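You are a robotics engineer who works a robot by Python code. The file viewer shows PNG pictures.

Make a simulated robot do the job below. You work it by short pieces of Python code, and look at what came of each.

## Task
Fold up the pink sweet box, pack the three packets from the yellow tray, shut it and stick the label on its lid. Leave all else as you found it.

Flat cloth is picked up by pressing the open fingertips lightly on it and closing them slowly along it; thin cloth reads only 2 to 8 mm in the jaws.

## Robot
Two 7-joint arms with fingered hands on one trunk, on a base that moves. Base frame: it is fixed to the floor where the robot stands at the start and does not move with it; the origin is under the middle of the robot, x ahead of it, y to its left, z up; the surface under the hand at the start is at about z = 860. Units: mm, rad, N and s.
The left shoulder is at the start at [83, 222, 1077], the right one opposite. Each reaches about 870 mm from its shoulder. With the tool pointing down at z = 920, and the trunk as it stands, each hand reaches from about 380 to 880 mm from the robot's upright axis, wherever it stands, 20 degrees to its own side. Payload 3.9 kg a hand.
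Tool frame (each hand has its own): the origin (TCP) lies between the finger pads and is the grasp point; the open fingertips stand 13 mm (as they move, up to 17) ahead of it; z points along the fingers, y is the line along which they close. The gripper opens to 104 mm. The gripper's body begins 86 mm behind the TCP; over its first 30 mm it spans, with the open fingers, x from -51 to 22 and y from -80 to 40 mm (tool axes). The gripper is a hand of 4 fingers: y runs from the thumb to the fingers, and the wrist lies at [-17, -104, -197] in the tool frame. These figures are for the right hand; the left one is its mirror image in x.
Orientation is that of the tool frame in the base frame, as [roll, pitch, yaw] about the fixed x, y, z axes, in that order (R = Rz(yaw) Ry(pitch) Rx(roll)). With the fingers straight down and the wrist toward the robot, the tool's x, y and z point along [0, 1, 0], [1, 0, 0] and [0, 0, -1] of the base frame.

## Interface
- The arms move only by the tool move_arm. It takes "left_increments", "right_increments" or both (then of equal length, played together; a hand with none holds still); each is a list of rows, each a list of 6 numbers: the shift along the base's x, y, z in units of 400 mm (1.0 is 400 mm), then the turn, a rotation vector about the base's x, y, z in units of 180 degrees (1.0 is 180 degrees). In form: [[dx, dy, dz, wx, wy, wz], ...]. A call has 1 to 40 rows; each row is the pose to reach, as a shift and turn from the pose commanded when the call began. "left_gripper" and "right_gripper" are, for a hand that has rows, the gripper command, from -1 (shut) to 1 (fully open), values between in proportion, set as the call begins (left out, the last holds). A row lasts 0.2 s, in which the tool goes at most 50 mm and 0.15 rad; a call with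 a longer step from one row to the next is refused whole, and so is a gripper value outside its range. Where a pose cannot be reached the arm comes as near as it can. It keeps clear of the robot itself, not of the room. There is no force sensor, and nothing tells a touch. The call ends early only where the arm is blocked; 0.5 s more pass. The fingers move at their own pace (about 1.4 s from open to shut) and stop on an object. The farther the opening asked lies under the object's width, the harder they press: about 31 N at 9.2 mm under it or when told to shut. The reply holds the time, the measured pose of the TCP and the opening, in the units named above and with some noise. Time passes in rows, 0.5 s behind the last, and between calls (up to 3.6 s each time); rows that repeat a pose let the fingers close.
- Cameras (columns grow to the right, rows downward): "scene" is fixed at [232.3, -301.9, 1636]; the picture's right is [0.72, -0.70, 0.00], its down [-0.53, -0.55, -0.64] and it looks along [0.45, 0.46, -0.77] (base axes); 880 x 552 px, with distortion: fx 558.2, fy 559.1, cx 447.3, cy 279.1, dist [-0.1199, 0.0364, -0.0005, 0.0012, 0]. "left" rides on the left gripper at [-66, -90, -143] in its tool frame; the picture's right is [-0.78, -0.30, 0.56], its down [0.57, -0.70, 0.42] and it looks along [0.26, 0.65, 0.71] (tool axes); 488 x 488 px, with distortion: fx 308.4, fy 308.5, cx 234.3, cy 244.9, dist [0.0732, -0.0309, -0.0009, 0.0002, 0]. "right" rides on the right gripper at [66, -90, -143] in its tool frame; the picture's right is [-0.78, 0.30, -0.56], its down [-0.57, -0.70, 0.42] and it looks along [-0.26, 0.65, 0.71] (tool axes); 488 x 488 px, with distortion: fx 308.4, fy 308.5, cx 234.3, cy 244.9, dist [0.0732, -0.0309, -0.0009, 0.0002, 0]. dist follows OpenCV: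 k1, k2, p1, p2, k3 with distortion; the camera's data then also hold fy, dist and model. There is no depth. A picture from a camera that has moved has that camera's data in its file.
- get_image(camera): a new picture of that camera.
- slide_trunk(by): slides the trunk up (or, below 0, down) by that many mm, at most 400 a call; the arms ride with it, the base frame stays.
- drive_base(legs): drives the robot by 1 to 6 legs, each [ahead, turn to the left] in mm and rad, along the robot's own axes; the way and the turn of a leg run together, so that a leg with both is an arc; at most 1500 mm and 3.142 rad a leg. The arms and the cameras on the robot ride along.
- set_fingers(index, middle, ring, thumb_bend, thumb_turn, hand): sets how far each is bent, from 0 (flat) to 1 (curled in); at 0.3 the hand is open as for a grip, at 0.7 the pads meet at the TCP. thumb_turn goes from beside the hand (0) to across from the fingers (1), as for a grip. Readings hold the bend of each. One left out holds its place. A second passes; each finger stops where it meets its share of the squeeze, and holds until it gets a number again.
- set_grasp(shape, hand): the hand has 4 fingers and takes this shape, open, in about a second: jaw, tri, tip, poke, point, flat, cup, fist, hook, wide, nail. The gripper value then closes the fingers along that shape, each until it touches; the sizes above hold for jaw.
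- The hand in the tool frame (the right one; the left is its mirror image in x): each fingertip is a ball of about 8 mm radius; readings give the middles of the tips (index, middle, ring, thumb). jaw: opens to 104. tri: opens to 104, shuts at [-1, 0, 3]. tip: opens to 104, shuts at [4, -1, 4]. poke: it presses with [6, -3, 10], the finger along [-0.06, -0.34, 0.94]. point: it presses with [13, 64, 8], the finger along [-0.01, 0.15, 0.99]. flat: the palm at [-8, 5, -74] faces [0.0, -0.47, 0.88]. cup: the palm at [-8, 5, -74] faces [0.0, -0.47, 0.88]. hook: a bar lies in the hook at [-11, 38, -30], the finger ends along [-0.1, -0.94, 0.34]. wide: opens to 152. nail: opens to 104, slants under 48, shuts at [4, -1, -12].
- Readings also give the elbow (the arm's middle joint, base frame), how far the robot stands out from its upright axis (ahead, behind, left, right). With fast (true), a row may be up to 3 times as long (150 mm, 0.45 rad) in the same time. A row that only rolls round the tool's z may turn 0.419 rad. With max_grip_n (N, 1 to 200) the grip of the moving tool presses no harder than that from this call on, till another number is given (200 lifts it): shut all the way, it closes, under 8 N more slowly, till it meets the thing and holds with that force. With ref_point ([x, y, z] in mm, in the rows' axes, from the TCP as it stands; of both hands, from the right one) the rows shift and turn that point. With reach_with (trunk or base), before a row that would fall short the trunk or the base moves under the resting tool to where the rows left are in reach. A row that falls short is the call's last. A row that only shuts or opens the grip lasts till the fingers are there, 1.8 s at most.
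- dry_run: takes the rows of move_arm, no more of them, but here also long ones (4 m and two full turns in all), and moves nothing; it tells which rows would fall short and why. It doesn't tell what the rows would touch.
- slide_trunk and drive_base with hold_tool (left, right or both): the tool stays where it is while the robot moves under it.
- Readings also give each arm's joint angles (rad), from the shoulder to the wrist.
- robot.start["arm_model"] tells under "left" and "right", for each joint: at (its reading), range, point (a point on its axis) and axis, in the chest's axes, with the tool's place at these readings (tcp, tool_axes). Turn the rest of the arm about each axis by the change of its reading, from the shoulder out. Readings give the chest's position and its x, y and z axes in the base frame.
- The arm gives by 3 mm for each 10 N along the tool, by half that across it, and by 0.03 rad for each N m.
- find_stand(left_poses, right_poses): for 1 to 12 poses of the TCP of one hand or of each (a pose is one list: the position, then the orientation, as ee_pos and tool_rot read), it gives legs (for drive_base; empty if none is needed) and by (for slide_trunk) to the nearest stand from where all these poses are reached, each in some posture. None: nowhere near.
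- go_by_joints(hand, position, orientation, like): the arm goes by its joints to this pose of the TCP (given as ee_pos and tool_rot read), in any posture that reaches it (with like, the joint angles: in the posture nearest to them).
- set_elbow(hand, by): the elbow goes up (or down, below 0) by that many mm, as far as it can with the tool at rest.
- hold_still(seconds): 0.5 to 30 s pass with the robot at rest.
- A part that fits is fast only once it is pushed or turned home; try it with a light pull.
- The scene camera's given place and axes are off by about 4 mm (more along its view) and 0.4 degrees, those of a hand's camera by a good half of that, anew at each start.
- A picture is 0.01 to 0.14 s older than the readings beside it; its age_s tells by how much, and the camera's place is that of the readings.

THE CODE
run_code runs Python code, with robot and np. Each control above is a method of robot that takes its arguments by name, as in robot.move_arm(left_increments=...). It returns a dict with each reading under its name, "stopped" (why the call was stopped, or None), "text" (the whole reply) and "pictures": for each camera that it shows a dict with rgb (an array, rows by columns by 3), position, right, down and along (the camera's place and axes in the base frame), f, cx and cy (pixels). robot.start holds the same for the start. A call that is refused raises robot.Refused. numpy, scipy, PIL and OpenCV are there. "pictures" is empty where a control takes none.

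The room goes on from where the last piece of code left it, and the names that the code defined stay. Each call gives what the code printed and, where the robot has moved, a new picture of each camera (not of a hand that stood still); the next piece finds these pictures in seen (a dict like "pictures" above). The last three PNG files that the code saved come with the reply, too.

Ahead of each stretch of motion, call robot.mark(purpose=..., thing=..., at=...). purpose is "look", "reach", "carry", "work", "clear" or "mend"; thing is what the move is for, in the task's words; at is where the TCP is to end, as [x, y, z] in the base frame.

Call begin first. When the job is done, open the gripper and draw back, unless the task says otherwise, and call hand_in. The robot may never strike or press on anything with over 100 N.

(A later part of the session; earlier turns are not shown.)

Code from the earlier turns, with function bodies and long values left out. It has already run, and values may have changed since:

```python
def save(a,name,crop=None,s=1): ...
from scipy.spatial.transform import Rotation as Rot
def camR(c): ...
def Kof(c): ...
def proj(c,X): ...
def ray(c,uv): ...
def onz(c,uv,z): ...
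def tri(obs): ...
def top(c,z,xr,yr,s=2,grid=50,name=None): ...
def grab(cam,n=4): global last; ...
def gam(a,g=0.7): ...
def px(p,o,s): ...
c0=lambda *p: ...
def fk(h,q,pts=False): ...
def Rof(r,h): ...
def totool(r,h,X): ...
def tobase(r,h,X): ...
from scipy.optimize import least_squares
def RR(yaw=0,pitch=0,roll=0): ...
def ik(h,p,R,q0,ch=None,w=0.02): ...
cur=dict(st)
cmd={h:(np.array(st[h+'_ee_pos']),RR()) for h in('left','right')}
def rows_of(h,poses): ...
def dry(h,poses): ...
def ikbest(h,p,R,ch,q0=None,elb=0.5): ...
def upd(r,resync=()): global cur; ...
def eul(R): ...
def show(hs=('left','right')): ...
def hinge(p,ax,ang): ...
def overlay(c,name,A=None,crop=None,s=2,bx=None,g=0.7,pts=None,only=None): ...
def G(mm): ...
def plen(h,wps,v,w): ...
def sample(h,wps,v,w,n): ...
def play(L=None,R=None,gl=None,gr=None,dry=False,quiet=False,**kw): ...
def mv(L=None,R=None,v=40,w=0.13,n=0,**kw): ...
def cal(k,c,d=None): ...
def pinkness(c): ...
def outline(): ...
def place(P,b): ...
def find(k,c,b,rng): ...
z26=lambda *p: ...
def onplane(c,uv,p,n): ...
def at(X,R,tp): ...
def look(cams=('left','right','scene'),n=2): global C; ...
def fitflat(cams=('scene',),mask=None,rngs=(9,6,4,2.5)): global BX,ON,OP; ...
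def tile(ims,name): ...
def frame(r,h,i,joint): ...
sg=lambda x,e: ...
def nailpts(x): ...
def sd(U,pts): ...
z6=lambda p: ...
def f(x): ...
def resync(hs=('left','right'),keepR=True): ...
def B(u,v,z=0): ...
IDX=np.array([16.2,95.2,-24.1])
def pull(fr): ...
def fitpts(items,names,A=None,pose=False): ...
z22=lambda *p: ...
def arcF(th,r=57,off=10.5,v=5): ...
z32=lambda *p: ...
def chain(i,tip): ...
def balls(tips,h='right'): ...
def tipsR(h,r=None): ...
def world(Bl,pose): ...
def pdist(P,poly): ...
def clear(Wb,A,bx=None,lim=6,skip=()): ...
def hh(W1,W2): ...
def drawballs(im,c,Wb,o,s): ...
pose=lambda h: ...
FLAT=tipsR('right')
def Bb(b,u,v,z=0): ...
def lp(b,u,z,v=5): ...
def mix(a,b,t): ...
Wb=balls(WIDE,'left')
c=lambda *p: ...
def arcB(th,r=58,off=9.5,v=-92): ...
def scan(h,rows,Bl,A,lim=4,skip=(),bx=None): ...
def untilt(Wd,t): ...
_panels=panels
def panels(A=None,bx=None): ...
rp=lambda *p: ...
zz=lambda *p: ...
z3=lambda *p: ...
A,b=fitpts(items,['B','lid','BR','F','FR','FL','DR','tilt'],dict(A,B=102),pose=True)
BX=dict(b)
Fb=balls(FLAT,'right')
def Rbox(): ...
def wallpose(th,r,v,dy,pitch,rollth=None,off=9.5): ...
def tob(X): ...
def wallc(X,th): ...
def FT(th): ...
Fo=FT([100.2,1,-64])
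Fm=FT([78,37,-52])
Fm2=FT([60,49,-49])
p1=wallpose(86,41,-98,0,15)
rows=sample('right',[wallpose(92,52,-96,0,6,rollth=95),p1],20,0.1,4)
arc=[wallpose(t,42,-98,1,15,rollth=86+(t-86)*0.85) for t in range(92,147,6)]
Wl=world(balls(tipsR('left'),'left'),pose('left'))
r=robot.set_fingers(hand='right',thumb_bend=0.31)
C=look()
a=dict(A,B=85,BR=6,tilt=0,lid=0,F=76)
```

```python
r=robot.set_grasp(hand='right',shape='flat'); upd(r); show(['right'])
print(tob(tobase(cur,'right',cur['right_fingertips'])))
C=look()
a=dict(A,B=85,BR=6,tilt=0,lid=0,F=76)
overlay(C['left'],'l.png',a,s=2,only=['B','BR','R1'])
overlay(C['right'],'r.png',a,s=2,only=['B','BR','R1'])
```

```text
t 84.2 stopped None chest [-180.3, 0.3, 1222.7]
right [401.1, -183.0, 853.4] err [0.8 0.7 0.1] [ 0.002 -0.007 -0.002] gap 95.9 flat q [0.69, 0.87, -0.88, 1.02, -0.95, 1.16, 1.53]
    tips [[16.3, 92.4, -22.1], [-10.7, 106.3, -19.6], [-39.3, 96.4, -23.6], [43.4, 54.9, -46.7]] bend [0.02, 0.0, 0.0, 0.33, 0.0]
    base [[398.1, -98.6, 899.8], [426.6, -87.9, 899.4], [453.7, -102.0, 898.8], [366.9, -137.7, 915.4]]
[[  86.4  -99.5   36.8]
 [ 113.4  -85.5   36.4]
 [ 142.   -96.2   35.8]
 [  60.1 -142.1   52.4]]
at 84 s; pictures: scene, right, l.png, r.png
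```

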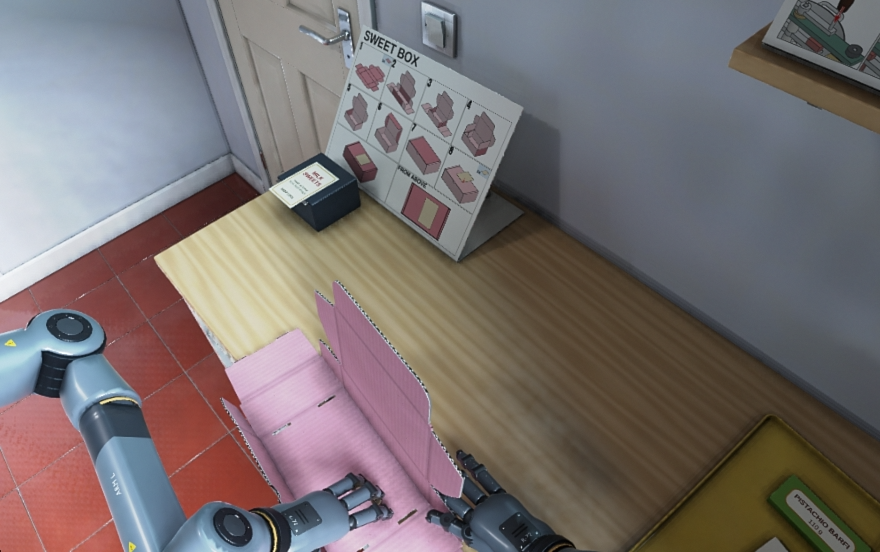

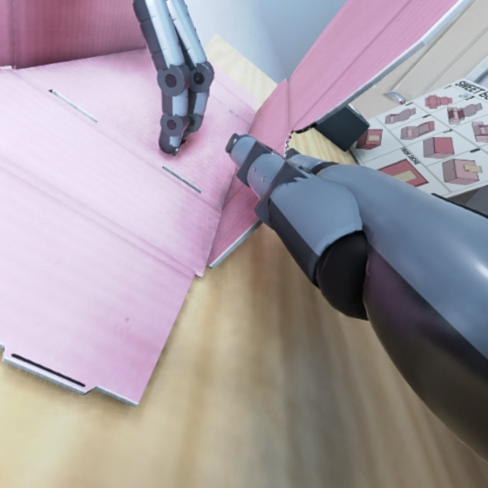

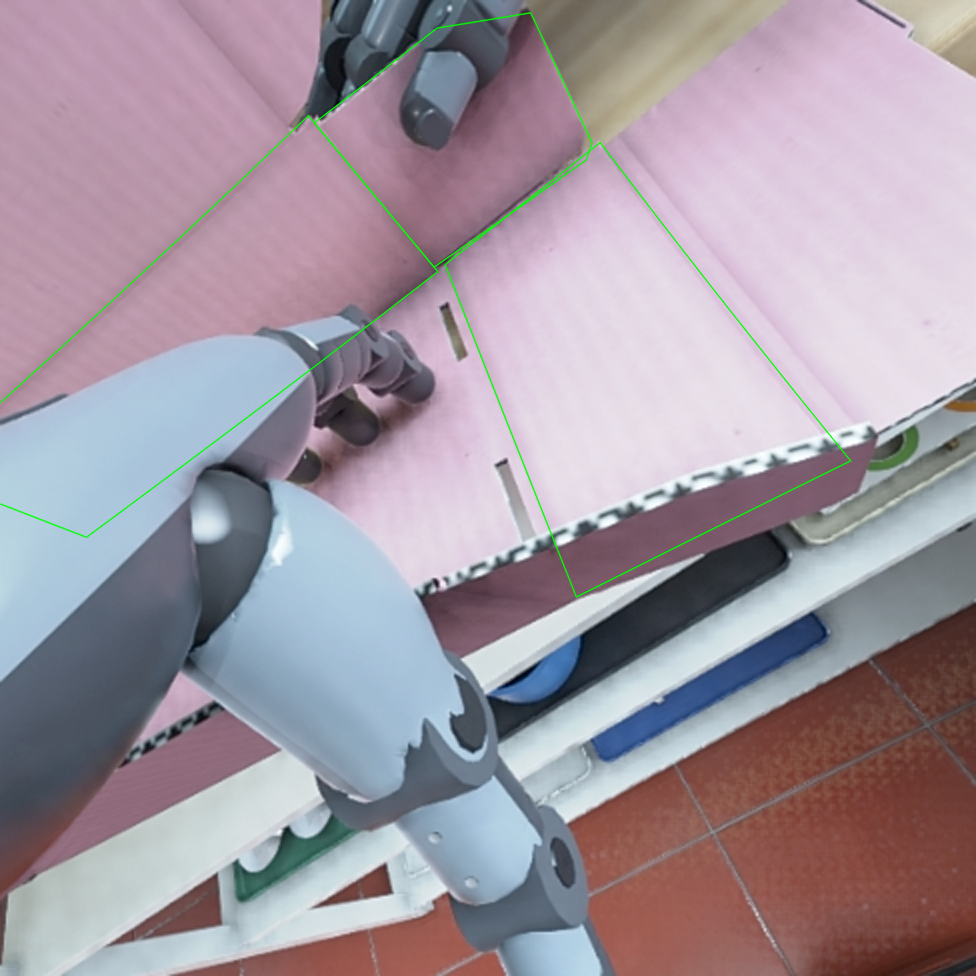

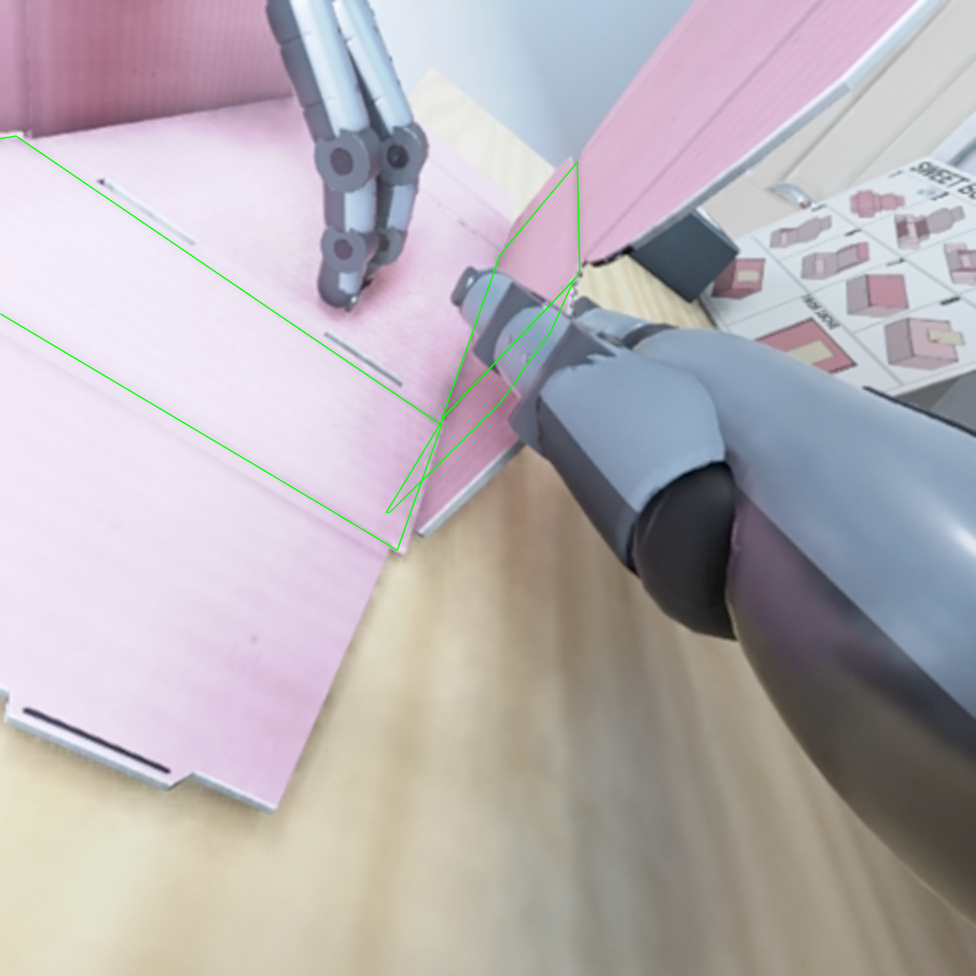

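```python
arc=[wallpose(t,41+(t-86)*0.12,-98,0,15,rollth=86+(t-86)*0.92) for t in np.linspace(86,138,9)[1:]]
robot.mark(purpose='work',thing='back wall of the pink sweet box',at=[float(x) for x in arc[-1][0].round(0)])
play(R=arc); show(['left'])
print(tob(tobase(cur,'right',cur['right_fingertips'])))
C=look()
a=dict(A,B=134,BR=0,tilt=0,lid=-3,F=76)
overlay(C['left'],'l.png',a,s=2,only=['B','BR','R1','base','lid','DR'])
overlay(C['right'],'r.png',a,s=2,only=['B','BR','R1','base','lid','DR'])
overlay(C['scene'],'s.png',a,crop=(120,280,520,552),s=3)
```

```text
t 86.5 stopped None chest [-179.9, 0.1, 1222.8]
right [392.9, -183.3, 879.3] err [ 1.6 -0.7  2. ] [ 0.011  0.009 -0.01 ] gap 95.9 flat q [0.18, 1.0, -0.55, 1.62, -1.04, 0.55, 0.95]
    tips [[16.4, 93.9, -22.9], [-10.7, 106.3, -19.6], [-39.3, 96.4, -23.6], [40.9, 56.3, -45.5]] bend [0.02, 0.0, 0.0, 0.7, 0.01]
    base [[360.7, -93.7, 902.7], [381.9, -83.8, 921.4], [400.2, -97.1, 941.9], [329.2, -132.0, 894.3]]
t 86.5 stopped None chest [-179.9, 0.1, 1222.8]
left [248.3, -67.6, 864.1] err [ 0.4 -4.  12.3] [-0.006 -0.06   0.   ] gap 151.8 wide q [0.86, 0.49, -1.44, 2.04, 0.3, -1.61, 1.68]
    tips [[-14.7, 82.1, -14.0], [10.7, 84.2, -14.2], [37.1, 82.5, -16.4], [-0.6, -84.2, -14.7]] bend [0.14, 0.15, 0.13, 0.0, 0.96]
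    base [[330.8, -84.0, 873.1], [333.4, -58.6, 873.0], [332.4, -32.2, 875.2], [165.2, -66.4, 884.0]]
[[  48.6  -99.3   39.7]
 [  68.5  -86.8   58.4]
 [  88.3  -97.8   78.9]
 [  22.1 -141.1   31.3]]
at 87 s; pictures: scene, right, l.png, r.png, s.png
```

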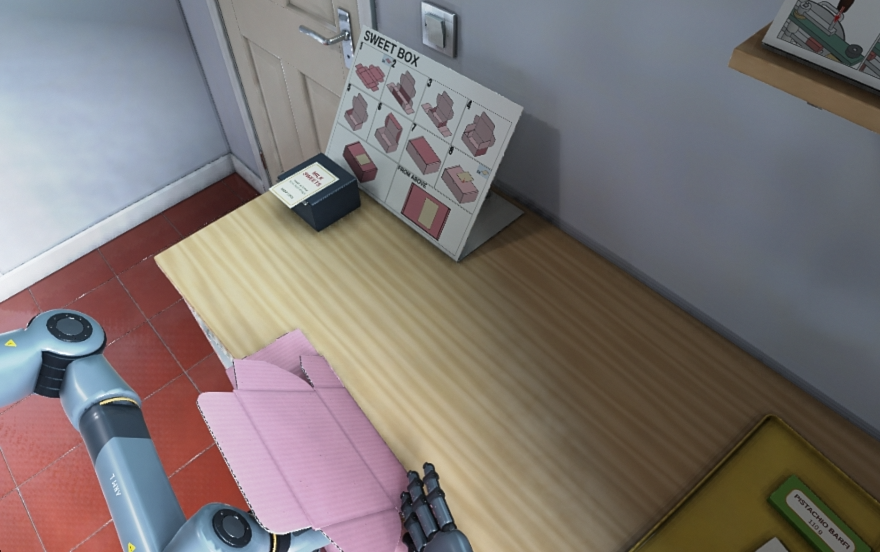

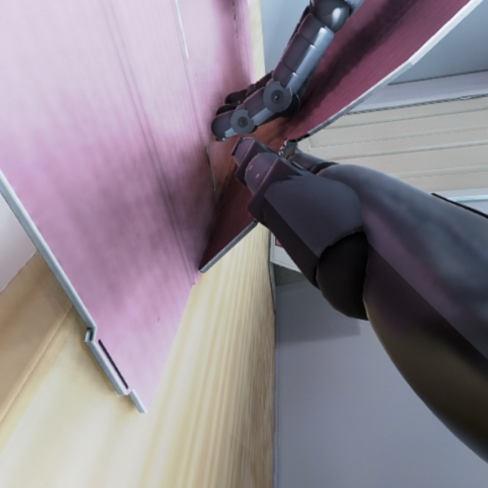

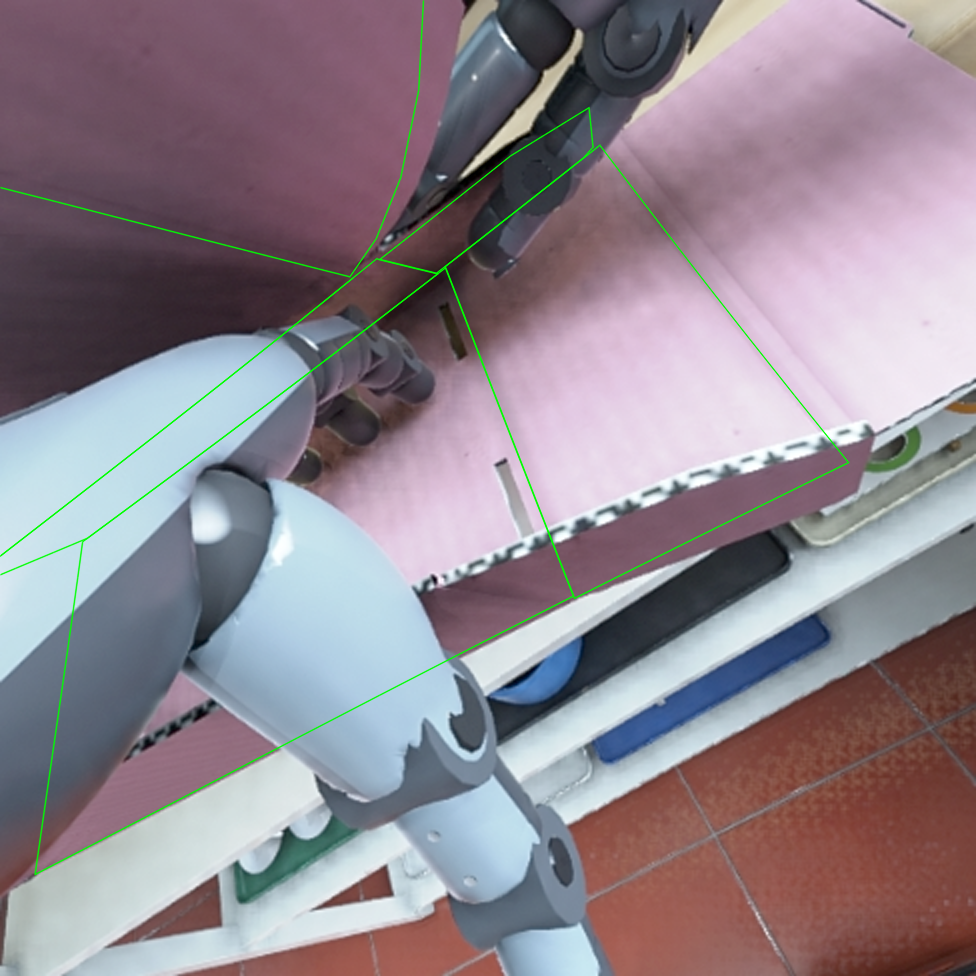

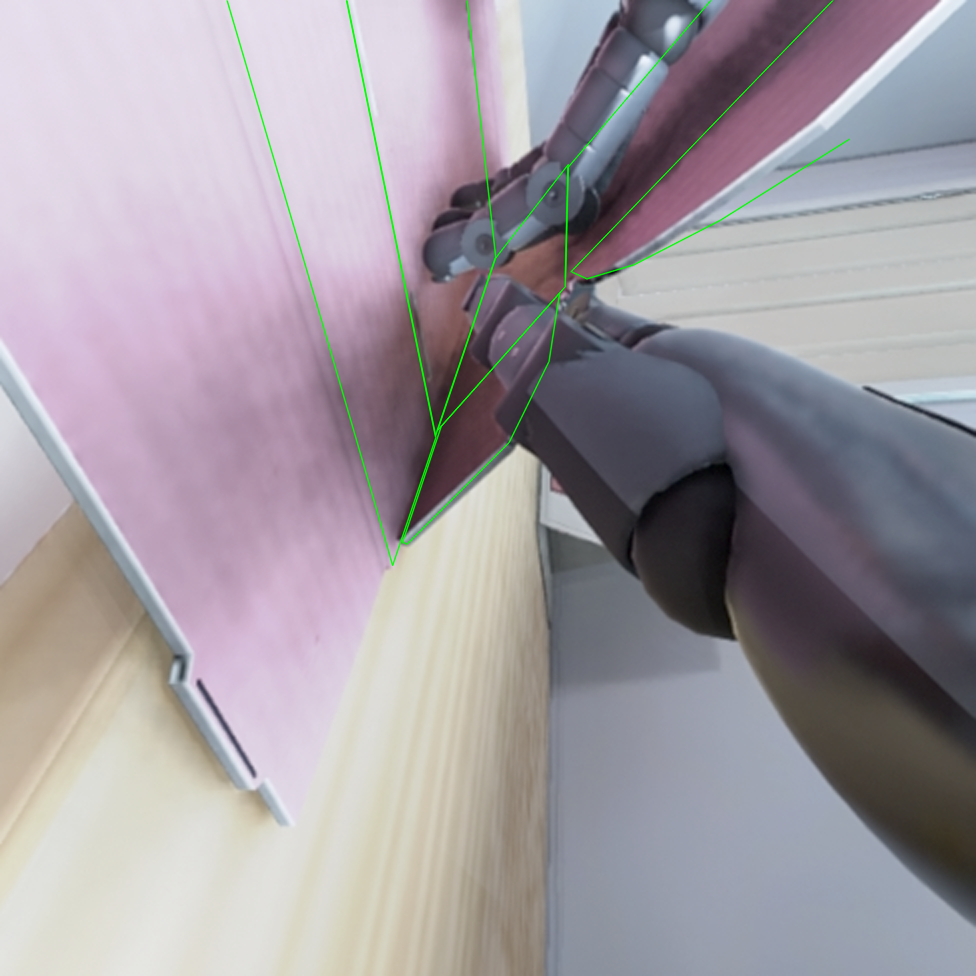

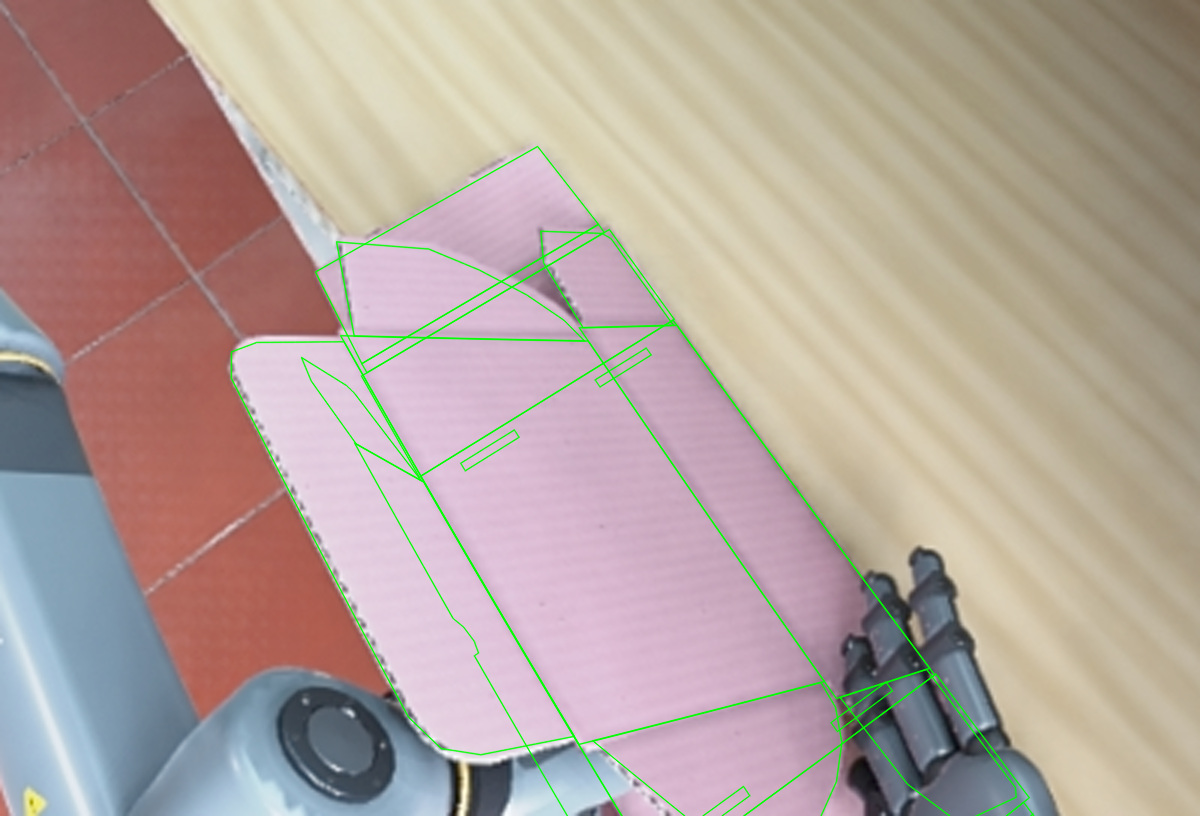

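```python
back=[wallpose(143,48,-98,0,15,rollth=138)]+[wallpose(t,41+max(0,t-86)*0.12,-98,0,15,rollth=86+(t-86)*(0.92 if t>86 else 0.6)) for t in np.linspace(143,66,11)[1:]]
scan('right',back[-3:],Fb,dict(B=66,F=76),skip=('B','BR','lid','DR'))
if play(R=back,dry=True):
    play(R=back); show(['left'])
    C=look()
    a=dict(B=68,BR=0,tilt=0,lid=-2,F=76,FR=-4,FL=-6)
    overlay(C['left'],'l.png',a,s=2)
    overlay(C['right'],'r.png',a,s=2)
    overlay(C['scene'],'s.png',a,crop=(180,230,560,552),s=3)
```

```text
every row is in reach
t 89.2 stopped None chest [-180.2, 0.2, 1222.7]
right [401.7, -183.0, 845.9] err [-1.1  1.   0.8] [ 0.008 -0.001 -0.001] gap 95.9 flat q [0.81, 0.75, -0.99, 0.73, -0.87, 1.35, 1.57]
    tips [[16.4, 93.9, -22.9], [-10.7, 106.3, -19.6], [-39.3, 96.4, -23.6], [44.2, 54.9, -47.5]] bend [0.01, 0.0, 0.0, 0.32, 0.0]
    base [[409.1, -98.9, 895.8], [436.5, -89.3, 888.4], [462.9, -103.2, 881.7], [380.9, -140.0, 916.2]]
t 89.2 stopped None chest [-180.2, 0.2, 1222.7]
left [249.7, -66.7, 863.8] err [ 1.8 -3.1 12. ] [-0.007 -0.055  0.001] gap 151.9 wide q [0.86, 0.49, -1.43, 2.04, 0.31, -1.61, 1.67]
    tips [[-14.7, 82.1, -14.0], [11.1, 83.9, -12.7], [37.1, 82.5, -16.4], [-0.6, -84.2, -14.7]] bend [0.14, 0.16, 0.13, 0.0, 0.96]
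    base [[332.2, -83.0, 872.4], [334.5, -57.2, 870.8], [333.8, -31.2, 874.5], [166.7, -65.5, 884.1]]
at 89 s; pictures: scene, right, l.png, r.png, s.png
```

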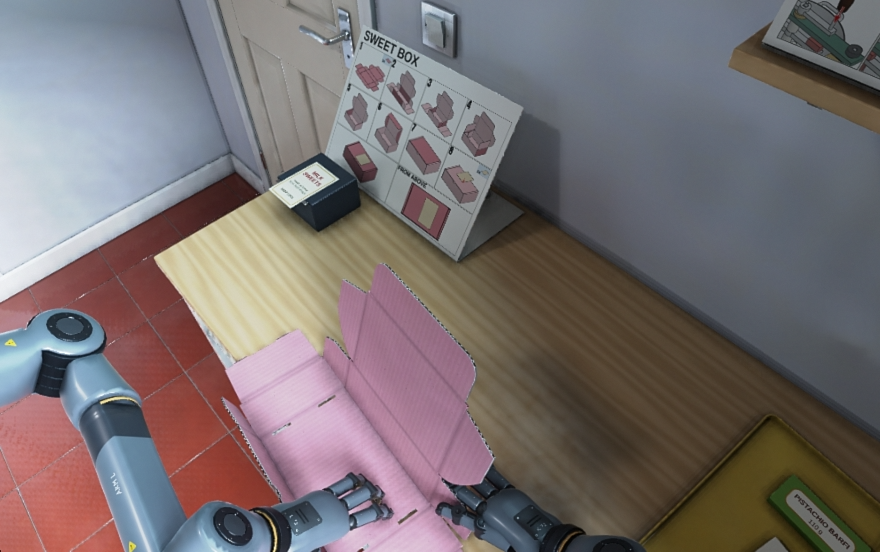

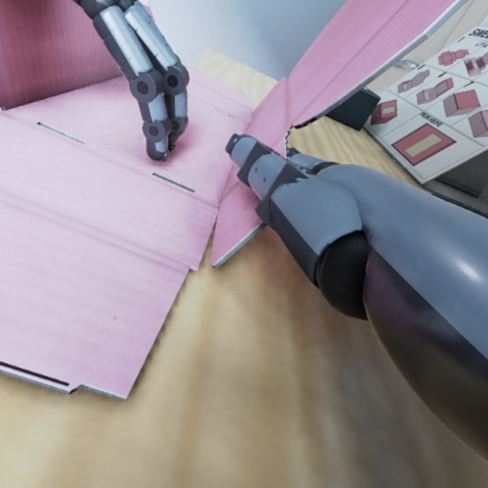

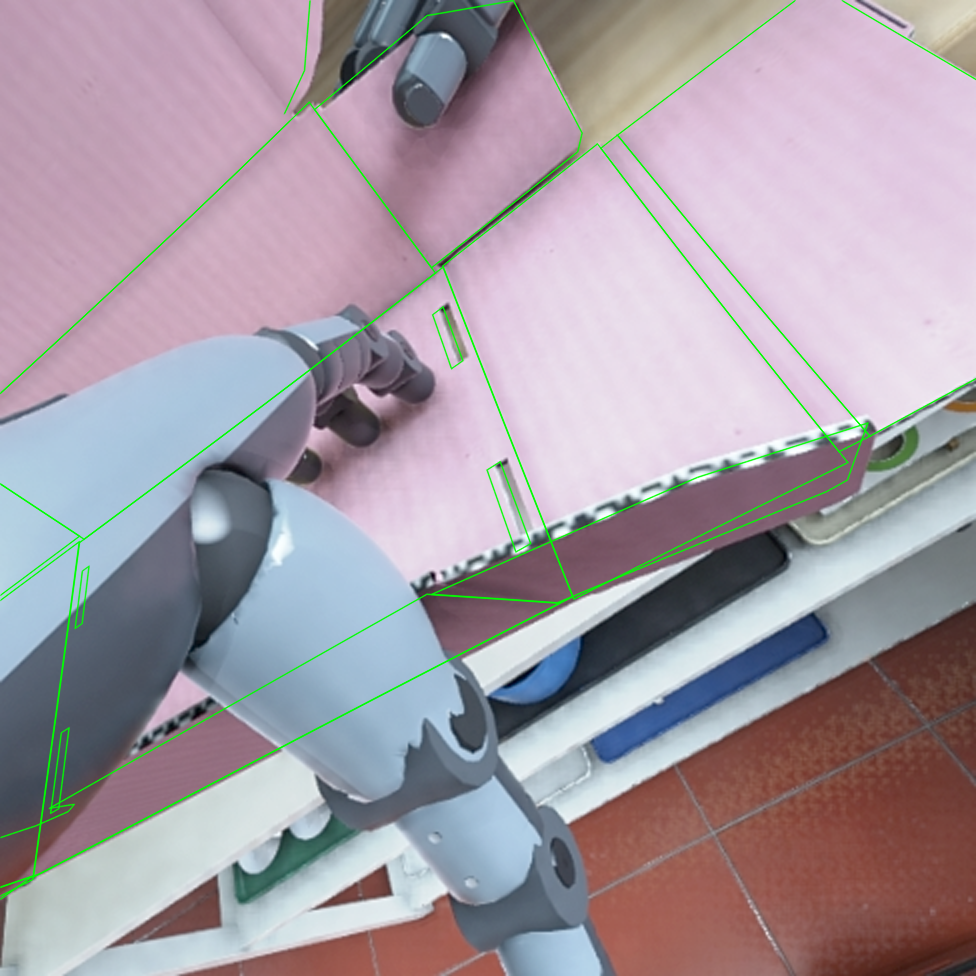

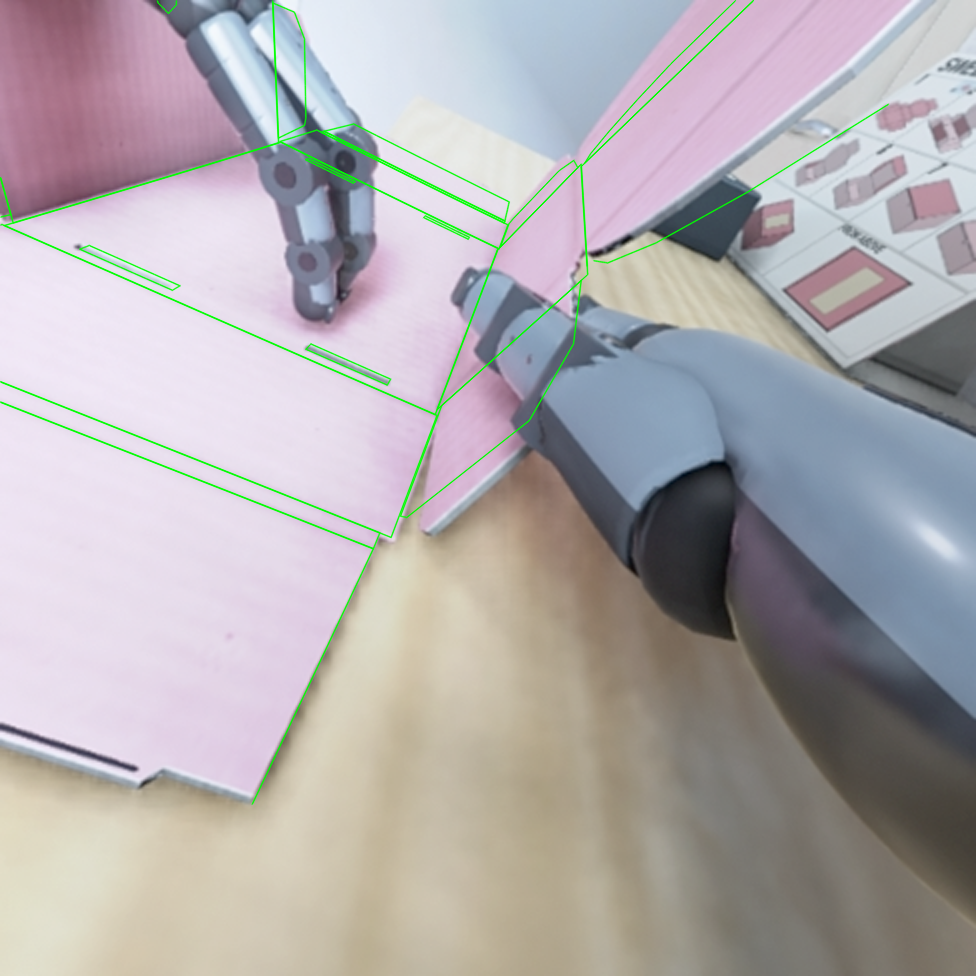

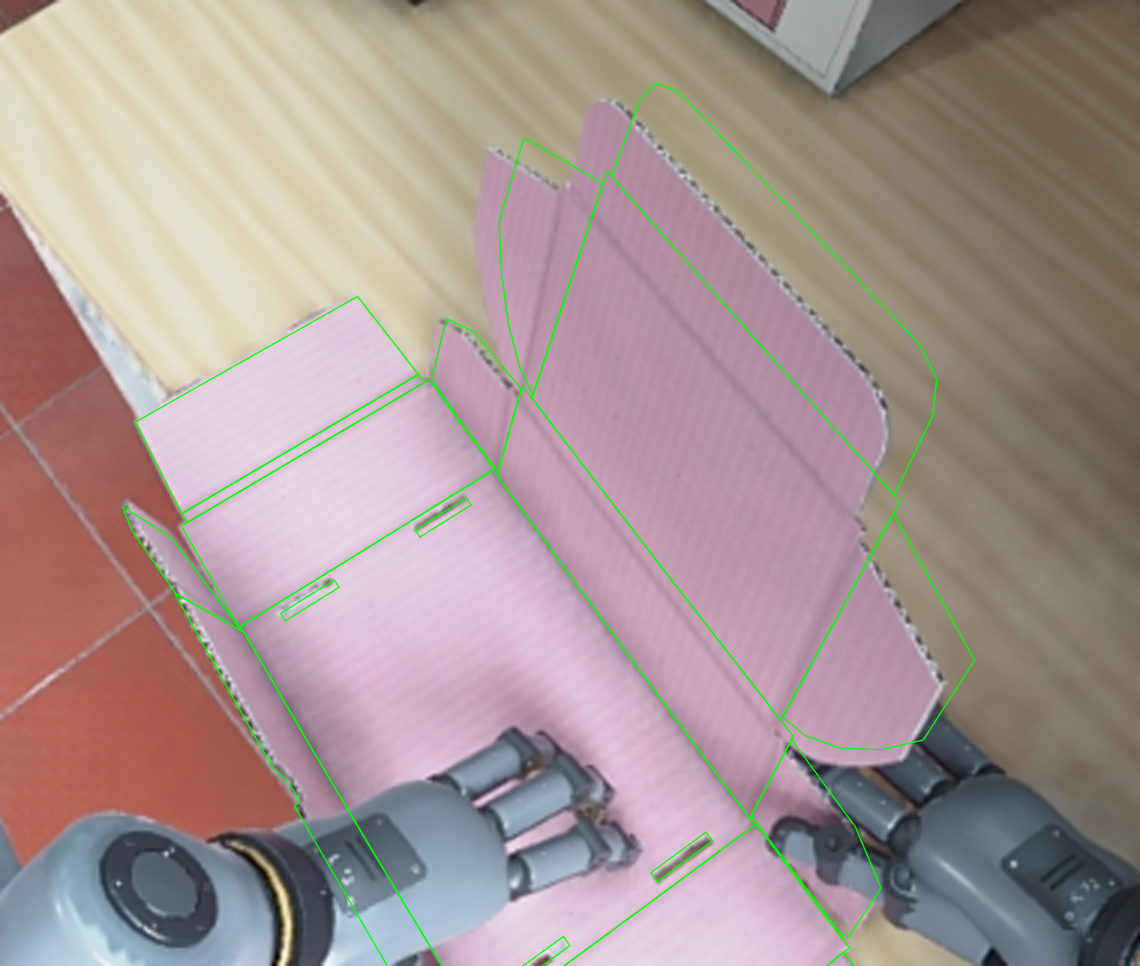

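```python
a=dict(B=69,BR=0,lid=4,F=76,FR=-4,FL=-6)
pL=(B(-78.5,8,23),RR(BX['yaw'],0,0))
p0=(cmd['left'][0]+[0,3,24],cmd['left'][1])
rows=sample('left',[p0],24,0.1,1)
cm=cmd['left'];cmd['left']=p0;rows+=sample('left',[pL],35,0.1,3);cmd['left']=cm
scan('left',rows,Wb,a,lim=5)
Jc=balls(np.array([[7,8,4],[-11,8,4],[-30,8,0],[0,-9,3.]]),'left');scan('left',rows[-1:],Jc,a,lim=8)
robot.mark(purpose='reach',thing='front wall of the pink sweet box',at=[float(x) for x in pL[0].round(0)])
if play(L=rows,dry=True):
    play(L=rows,quiet=True)
    play(L=[pL],gl=-1)
    C=look()
    overlay(C['left'],'l.png',a,s=2)
    overlay(C['right'],'r.png',a,s=2)
    overlay(C['scene'],'s.png',a,crop=(160,230,540,552),s=3)
```

```text
left 0 {'F': ('middleT', -1.6)}
every row is in reach
t 96.2 stopped None chest [-177.0, -0.5, 1223.0]
left [247.4, 26.6, 883.2] err [-0.1 -1.6 -2.8] [-0.002  0.002  0.001] gap 3.7 wide q [0.76, 0.87, -1.41, 2.33, 0.21, -1.46, 1.56]
    tips [[-7.1, 4.4, 2.8], [11.0, 6.6, 2.7], [30.3, 3.6, 0.3], [-0.2, -14.1, 3.0]] bend [0.71, 0.71, 0.71, 0.66, 1.0]
    base [[250.9, 19.0, 880.4], [255.3, 36.7, 880.5], [254.6, 56.2, 882.8], [233.4, 28.1, 880.2]]
at 97 s; pictures: scene, right, left, l.png, r.png, s.png
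```

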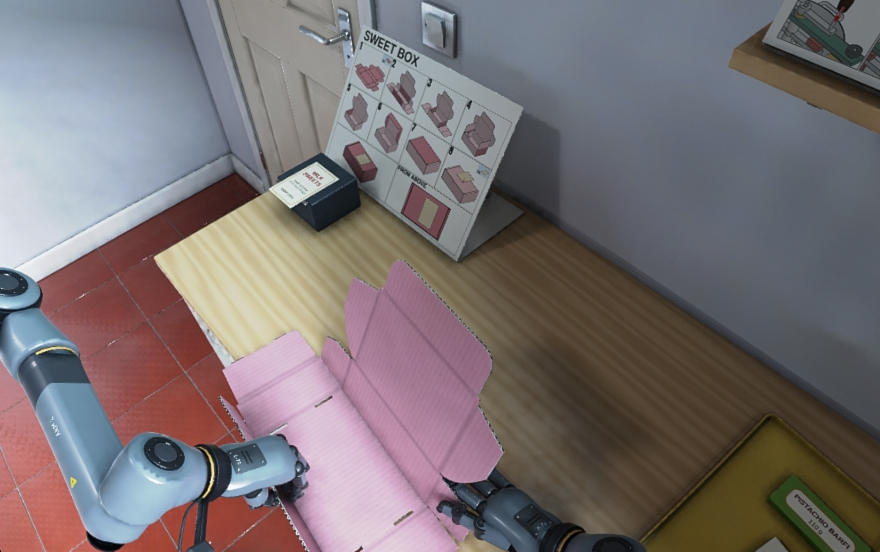

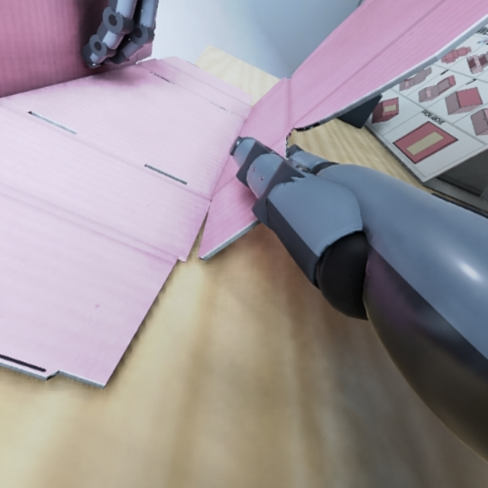

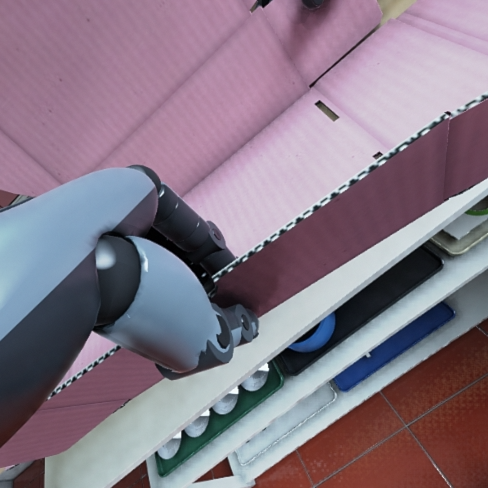

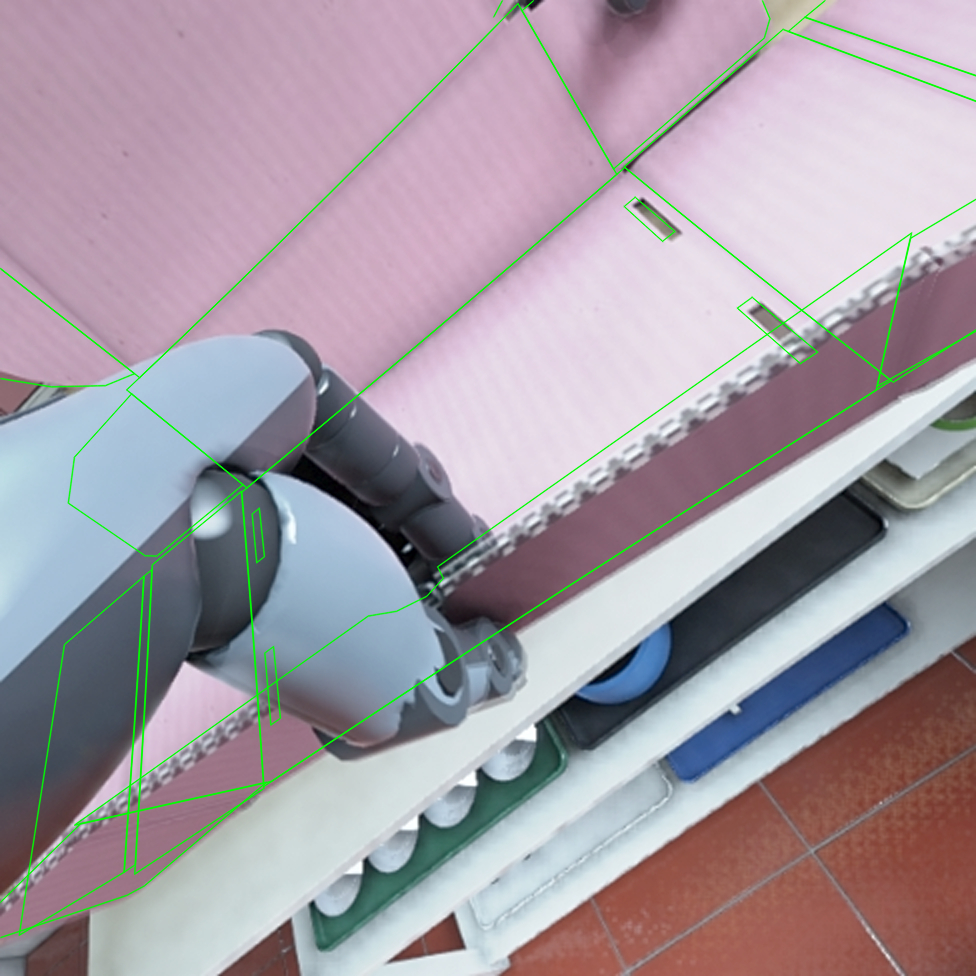

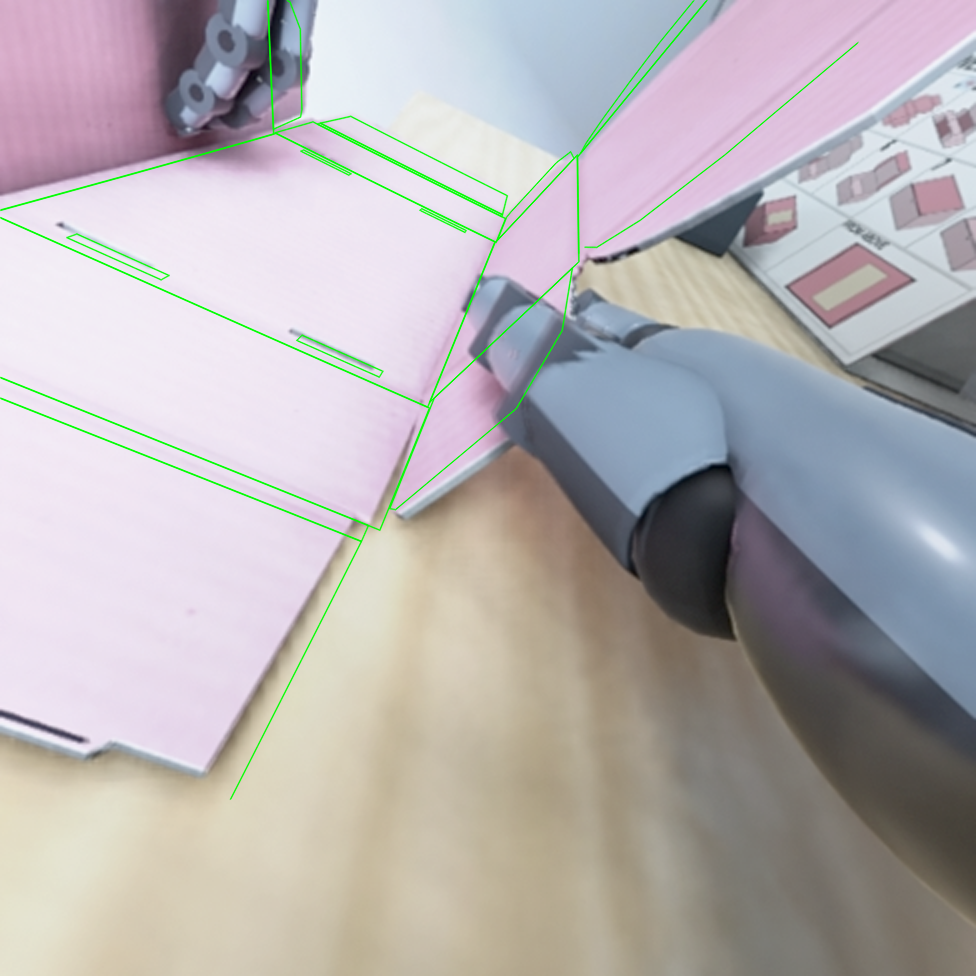

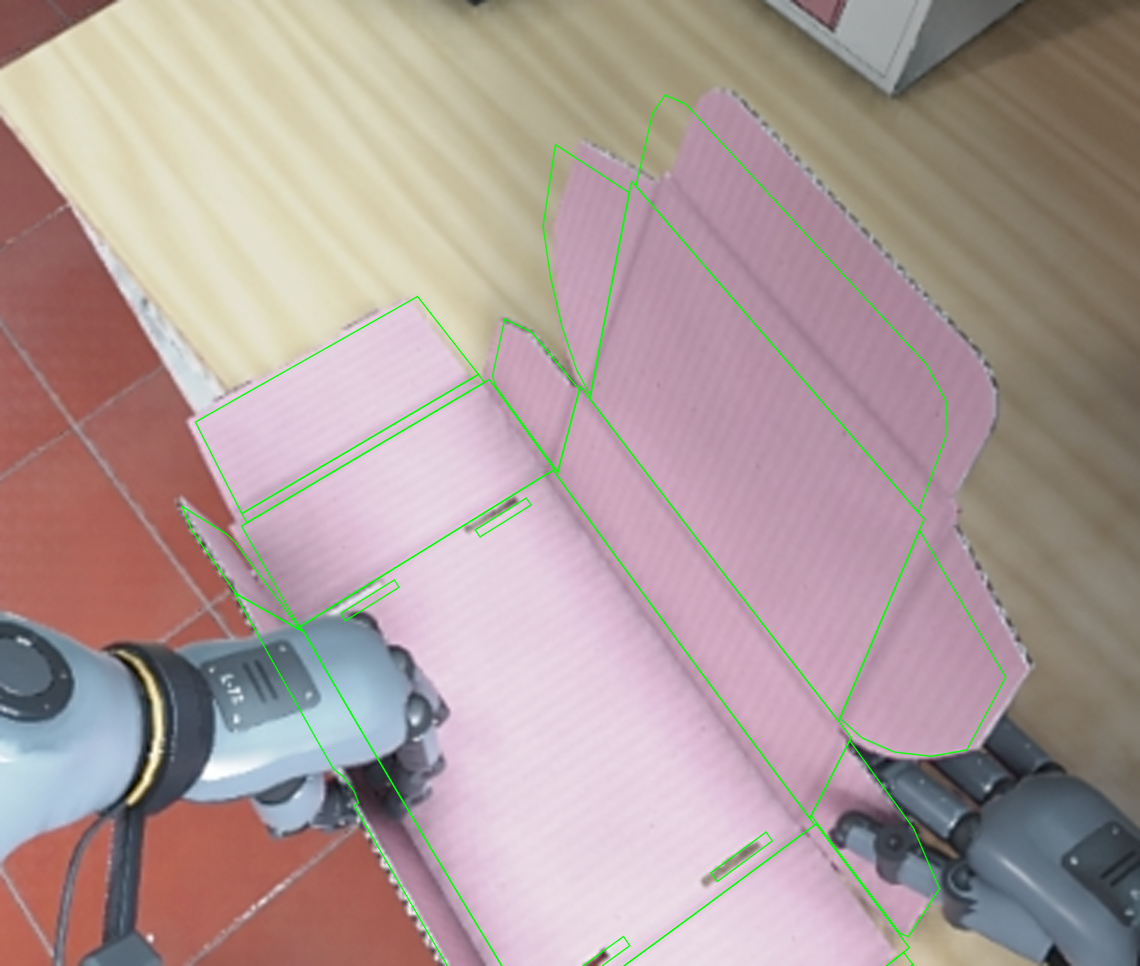

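```python
def boxM(b):
    return Rot.from_euler('ZYX',[b['yaw'],b.get('pitch',0),b.get('roll',0)],degrees=True).as_matrix(),np.array([b['x'],b['y'],b['z']])
Z0={'x':0,'y':0,'z':0,'yaw':0}
def panels(A=None,bx=None):
    M,t=boxM(bx or BX);o=_panels(A,Z0)
    for s,n in((1,'L'),(-1,'R')):
        for g in(1,-1): o['slotc'+n+str(g)]=np.array([[g*23.5,s*107.2,0],[g*54,s*107.2,0]])
    return {k:v@M.T+t for k,v in o.items()}
def B(u,v,z=0):
    M,t=boxM(BX);return M@np.array([u,v,z],float)+t
def tob(X):
    M,t=boxM(BX);return ((np.array(X,float).reshape(-1,3)-t)@M).round(1)
def Rbox(): return boxM(BX)[0]
def fit6(items,names,A,free=('x','y','z','yaw','pitch','roll'),prior=None):
    A=dict(A);n=len(names);prior=prior or {}
    def un(x):
        a=dict(A);a.update(zip(names,x[:n]));b=dict(BX);b.update(zip(free,x[n:]));return a,b
    def f(x):
        a,b=un(x);o=panels(a,b);e=[proj(c,o[p][i])[0]-np.array(u) for c,p,i,u in items];d={**a,**b}
        return np.concatenate(e+[[(d[k]-m)/s] for k,(m,s) in prior.items()])
    s=least_squares(f,[A.get(k,0.) for k in names]+[BX.get(k,0.) for k in free],loss='soft_l1',f_scale=1.5);a,b=un(s.x)
    print({k:round(float(a[k]),1) for k in names},{k:round(float(v),1) for k,v in b.items()},'res',np.round(np.linalg.norm(f(s.x)[:2*len(items)].reshape(-1,2),axis=1),1))
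    return {k:float(v) for k,v in a.items()},{k:float(v) for k,v in b.items()}
h2=lambda x,y:np.array([x+.5,y+.5])/2-.5
sc=lambda x,y,o=(160,230),s=3:np.array([x+.5,y+.5])/s-.5+o
cl,cr,cs=C['left'],C['right'],C['scene']
it=[(cr,'R3',2,h2(205,773)),(cr,'R1',2,h2(372,525)),(cr,'slotcR1',0,h2(291,332)),(cr,'slotcR1',1,h2(373,368)),(cr,'slotcR-1',1,h2(58,226)),(cr,'slotcR-1',0,h2(145,265)),
(cs,'L3',2,sc(415,298)),(cs,'L3',1,sc(188,421)),(cs,'slotcL1',0,sc(466,529)),(cs,'slotcL1',1,sc(517,501)),(cs,'slotcR1',0,sc(703,884)),(cs,'slotcR1',1,sc(757,843)),
(cs,'lid',2,sc(668,177)),(cs,'lid',3,sc(955,500)),(cs,'FL',3,sc(178,497)),(cs,'BL',3,sc(503,320)),
(cl,'slotcR1',1,h2(637,201)),(cl,'slotcR1',0,h2(678,236)),(cl,'F',8,h2(928,256)),(cl,'B',3,h2(524,6))]
A,b=fit6(it,['F','B','lid','FL','BL'],dict(F=76,B=68,lid=0,FL=-5,FR=-4,BR=0))
BX=b
overlay(cl,'l.png',A,s=2);overlay(cr,'r.png',A,s=2);overlay(cs,'s.png',A,crop=(160,230,540,552),s=3)
print(tob(tobase(cur,'left',cur['left_fingertips'])),tob(tobase(cur,'right',cur['right_fingertips'])))
```

```text
{'F': 74.0, 'B': 78.8, 'lid': -19.9, 'FL': -1.3, 'BL': -8.8} {'x': 320.7, 'y': 12.4, 'z': 863.2, 'yaw': -7.2, 'pitch': 0.2, 'roll': -0.4} res [2.5 5.1 2.1 1.7 1.5 4.7 1.  1.1 2.6 1.9 1.5 1.5 0.5 0.9 2.  0.  3.9 4.6
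 0.5 0.8]
[[-70.1  -2.3  16.9]
 [-68.   15.8  17.1]
 [-71.1  35.1  19.6]
 [-88.7   4.5  16.7]] [[ 104.7  -99.7   31. ]
 [ 129.9  -86.9   22.7]
 [ 157.8  -97.4   16.1]
 [  83.6 -142.3   48.1]]
at 97 s; pictures: l.png, r.png, s.png
```

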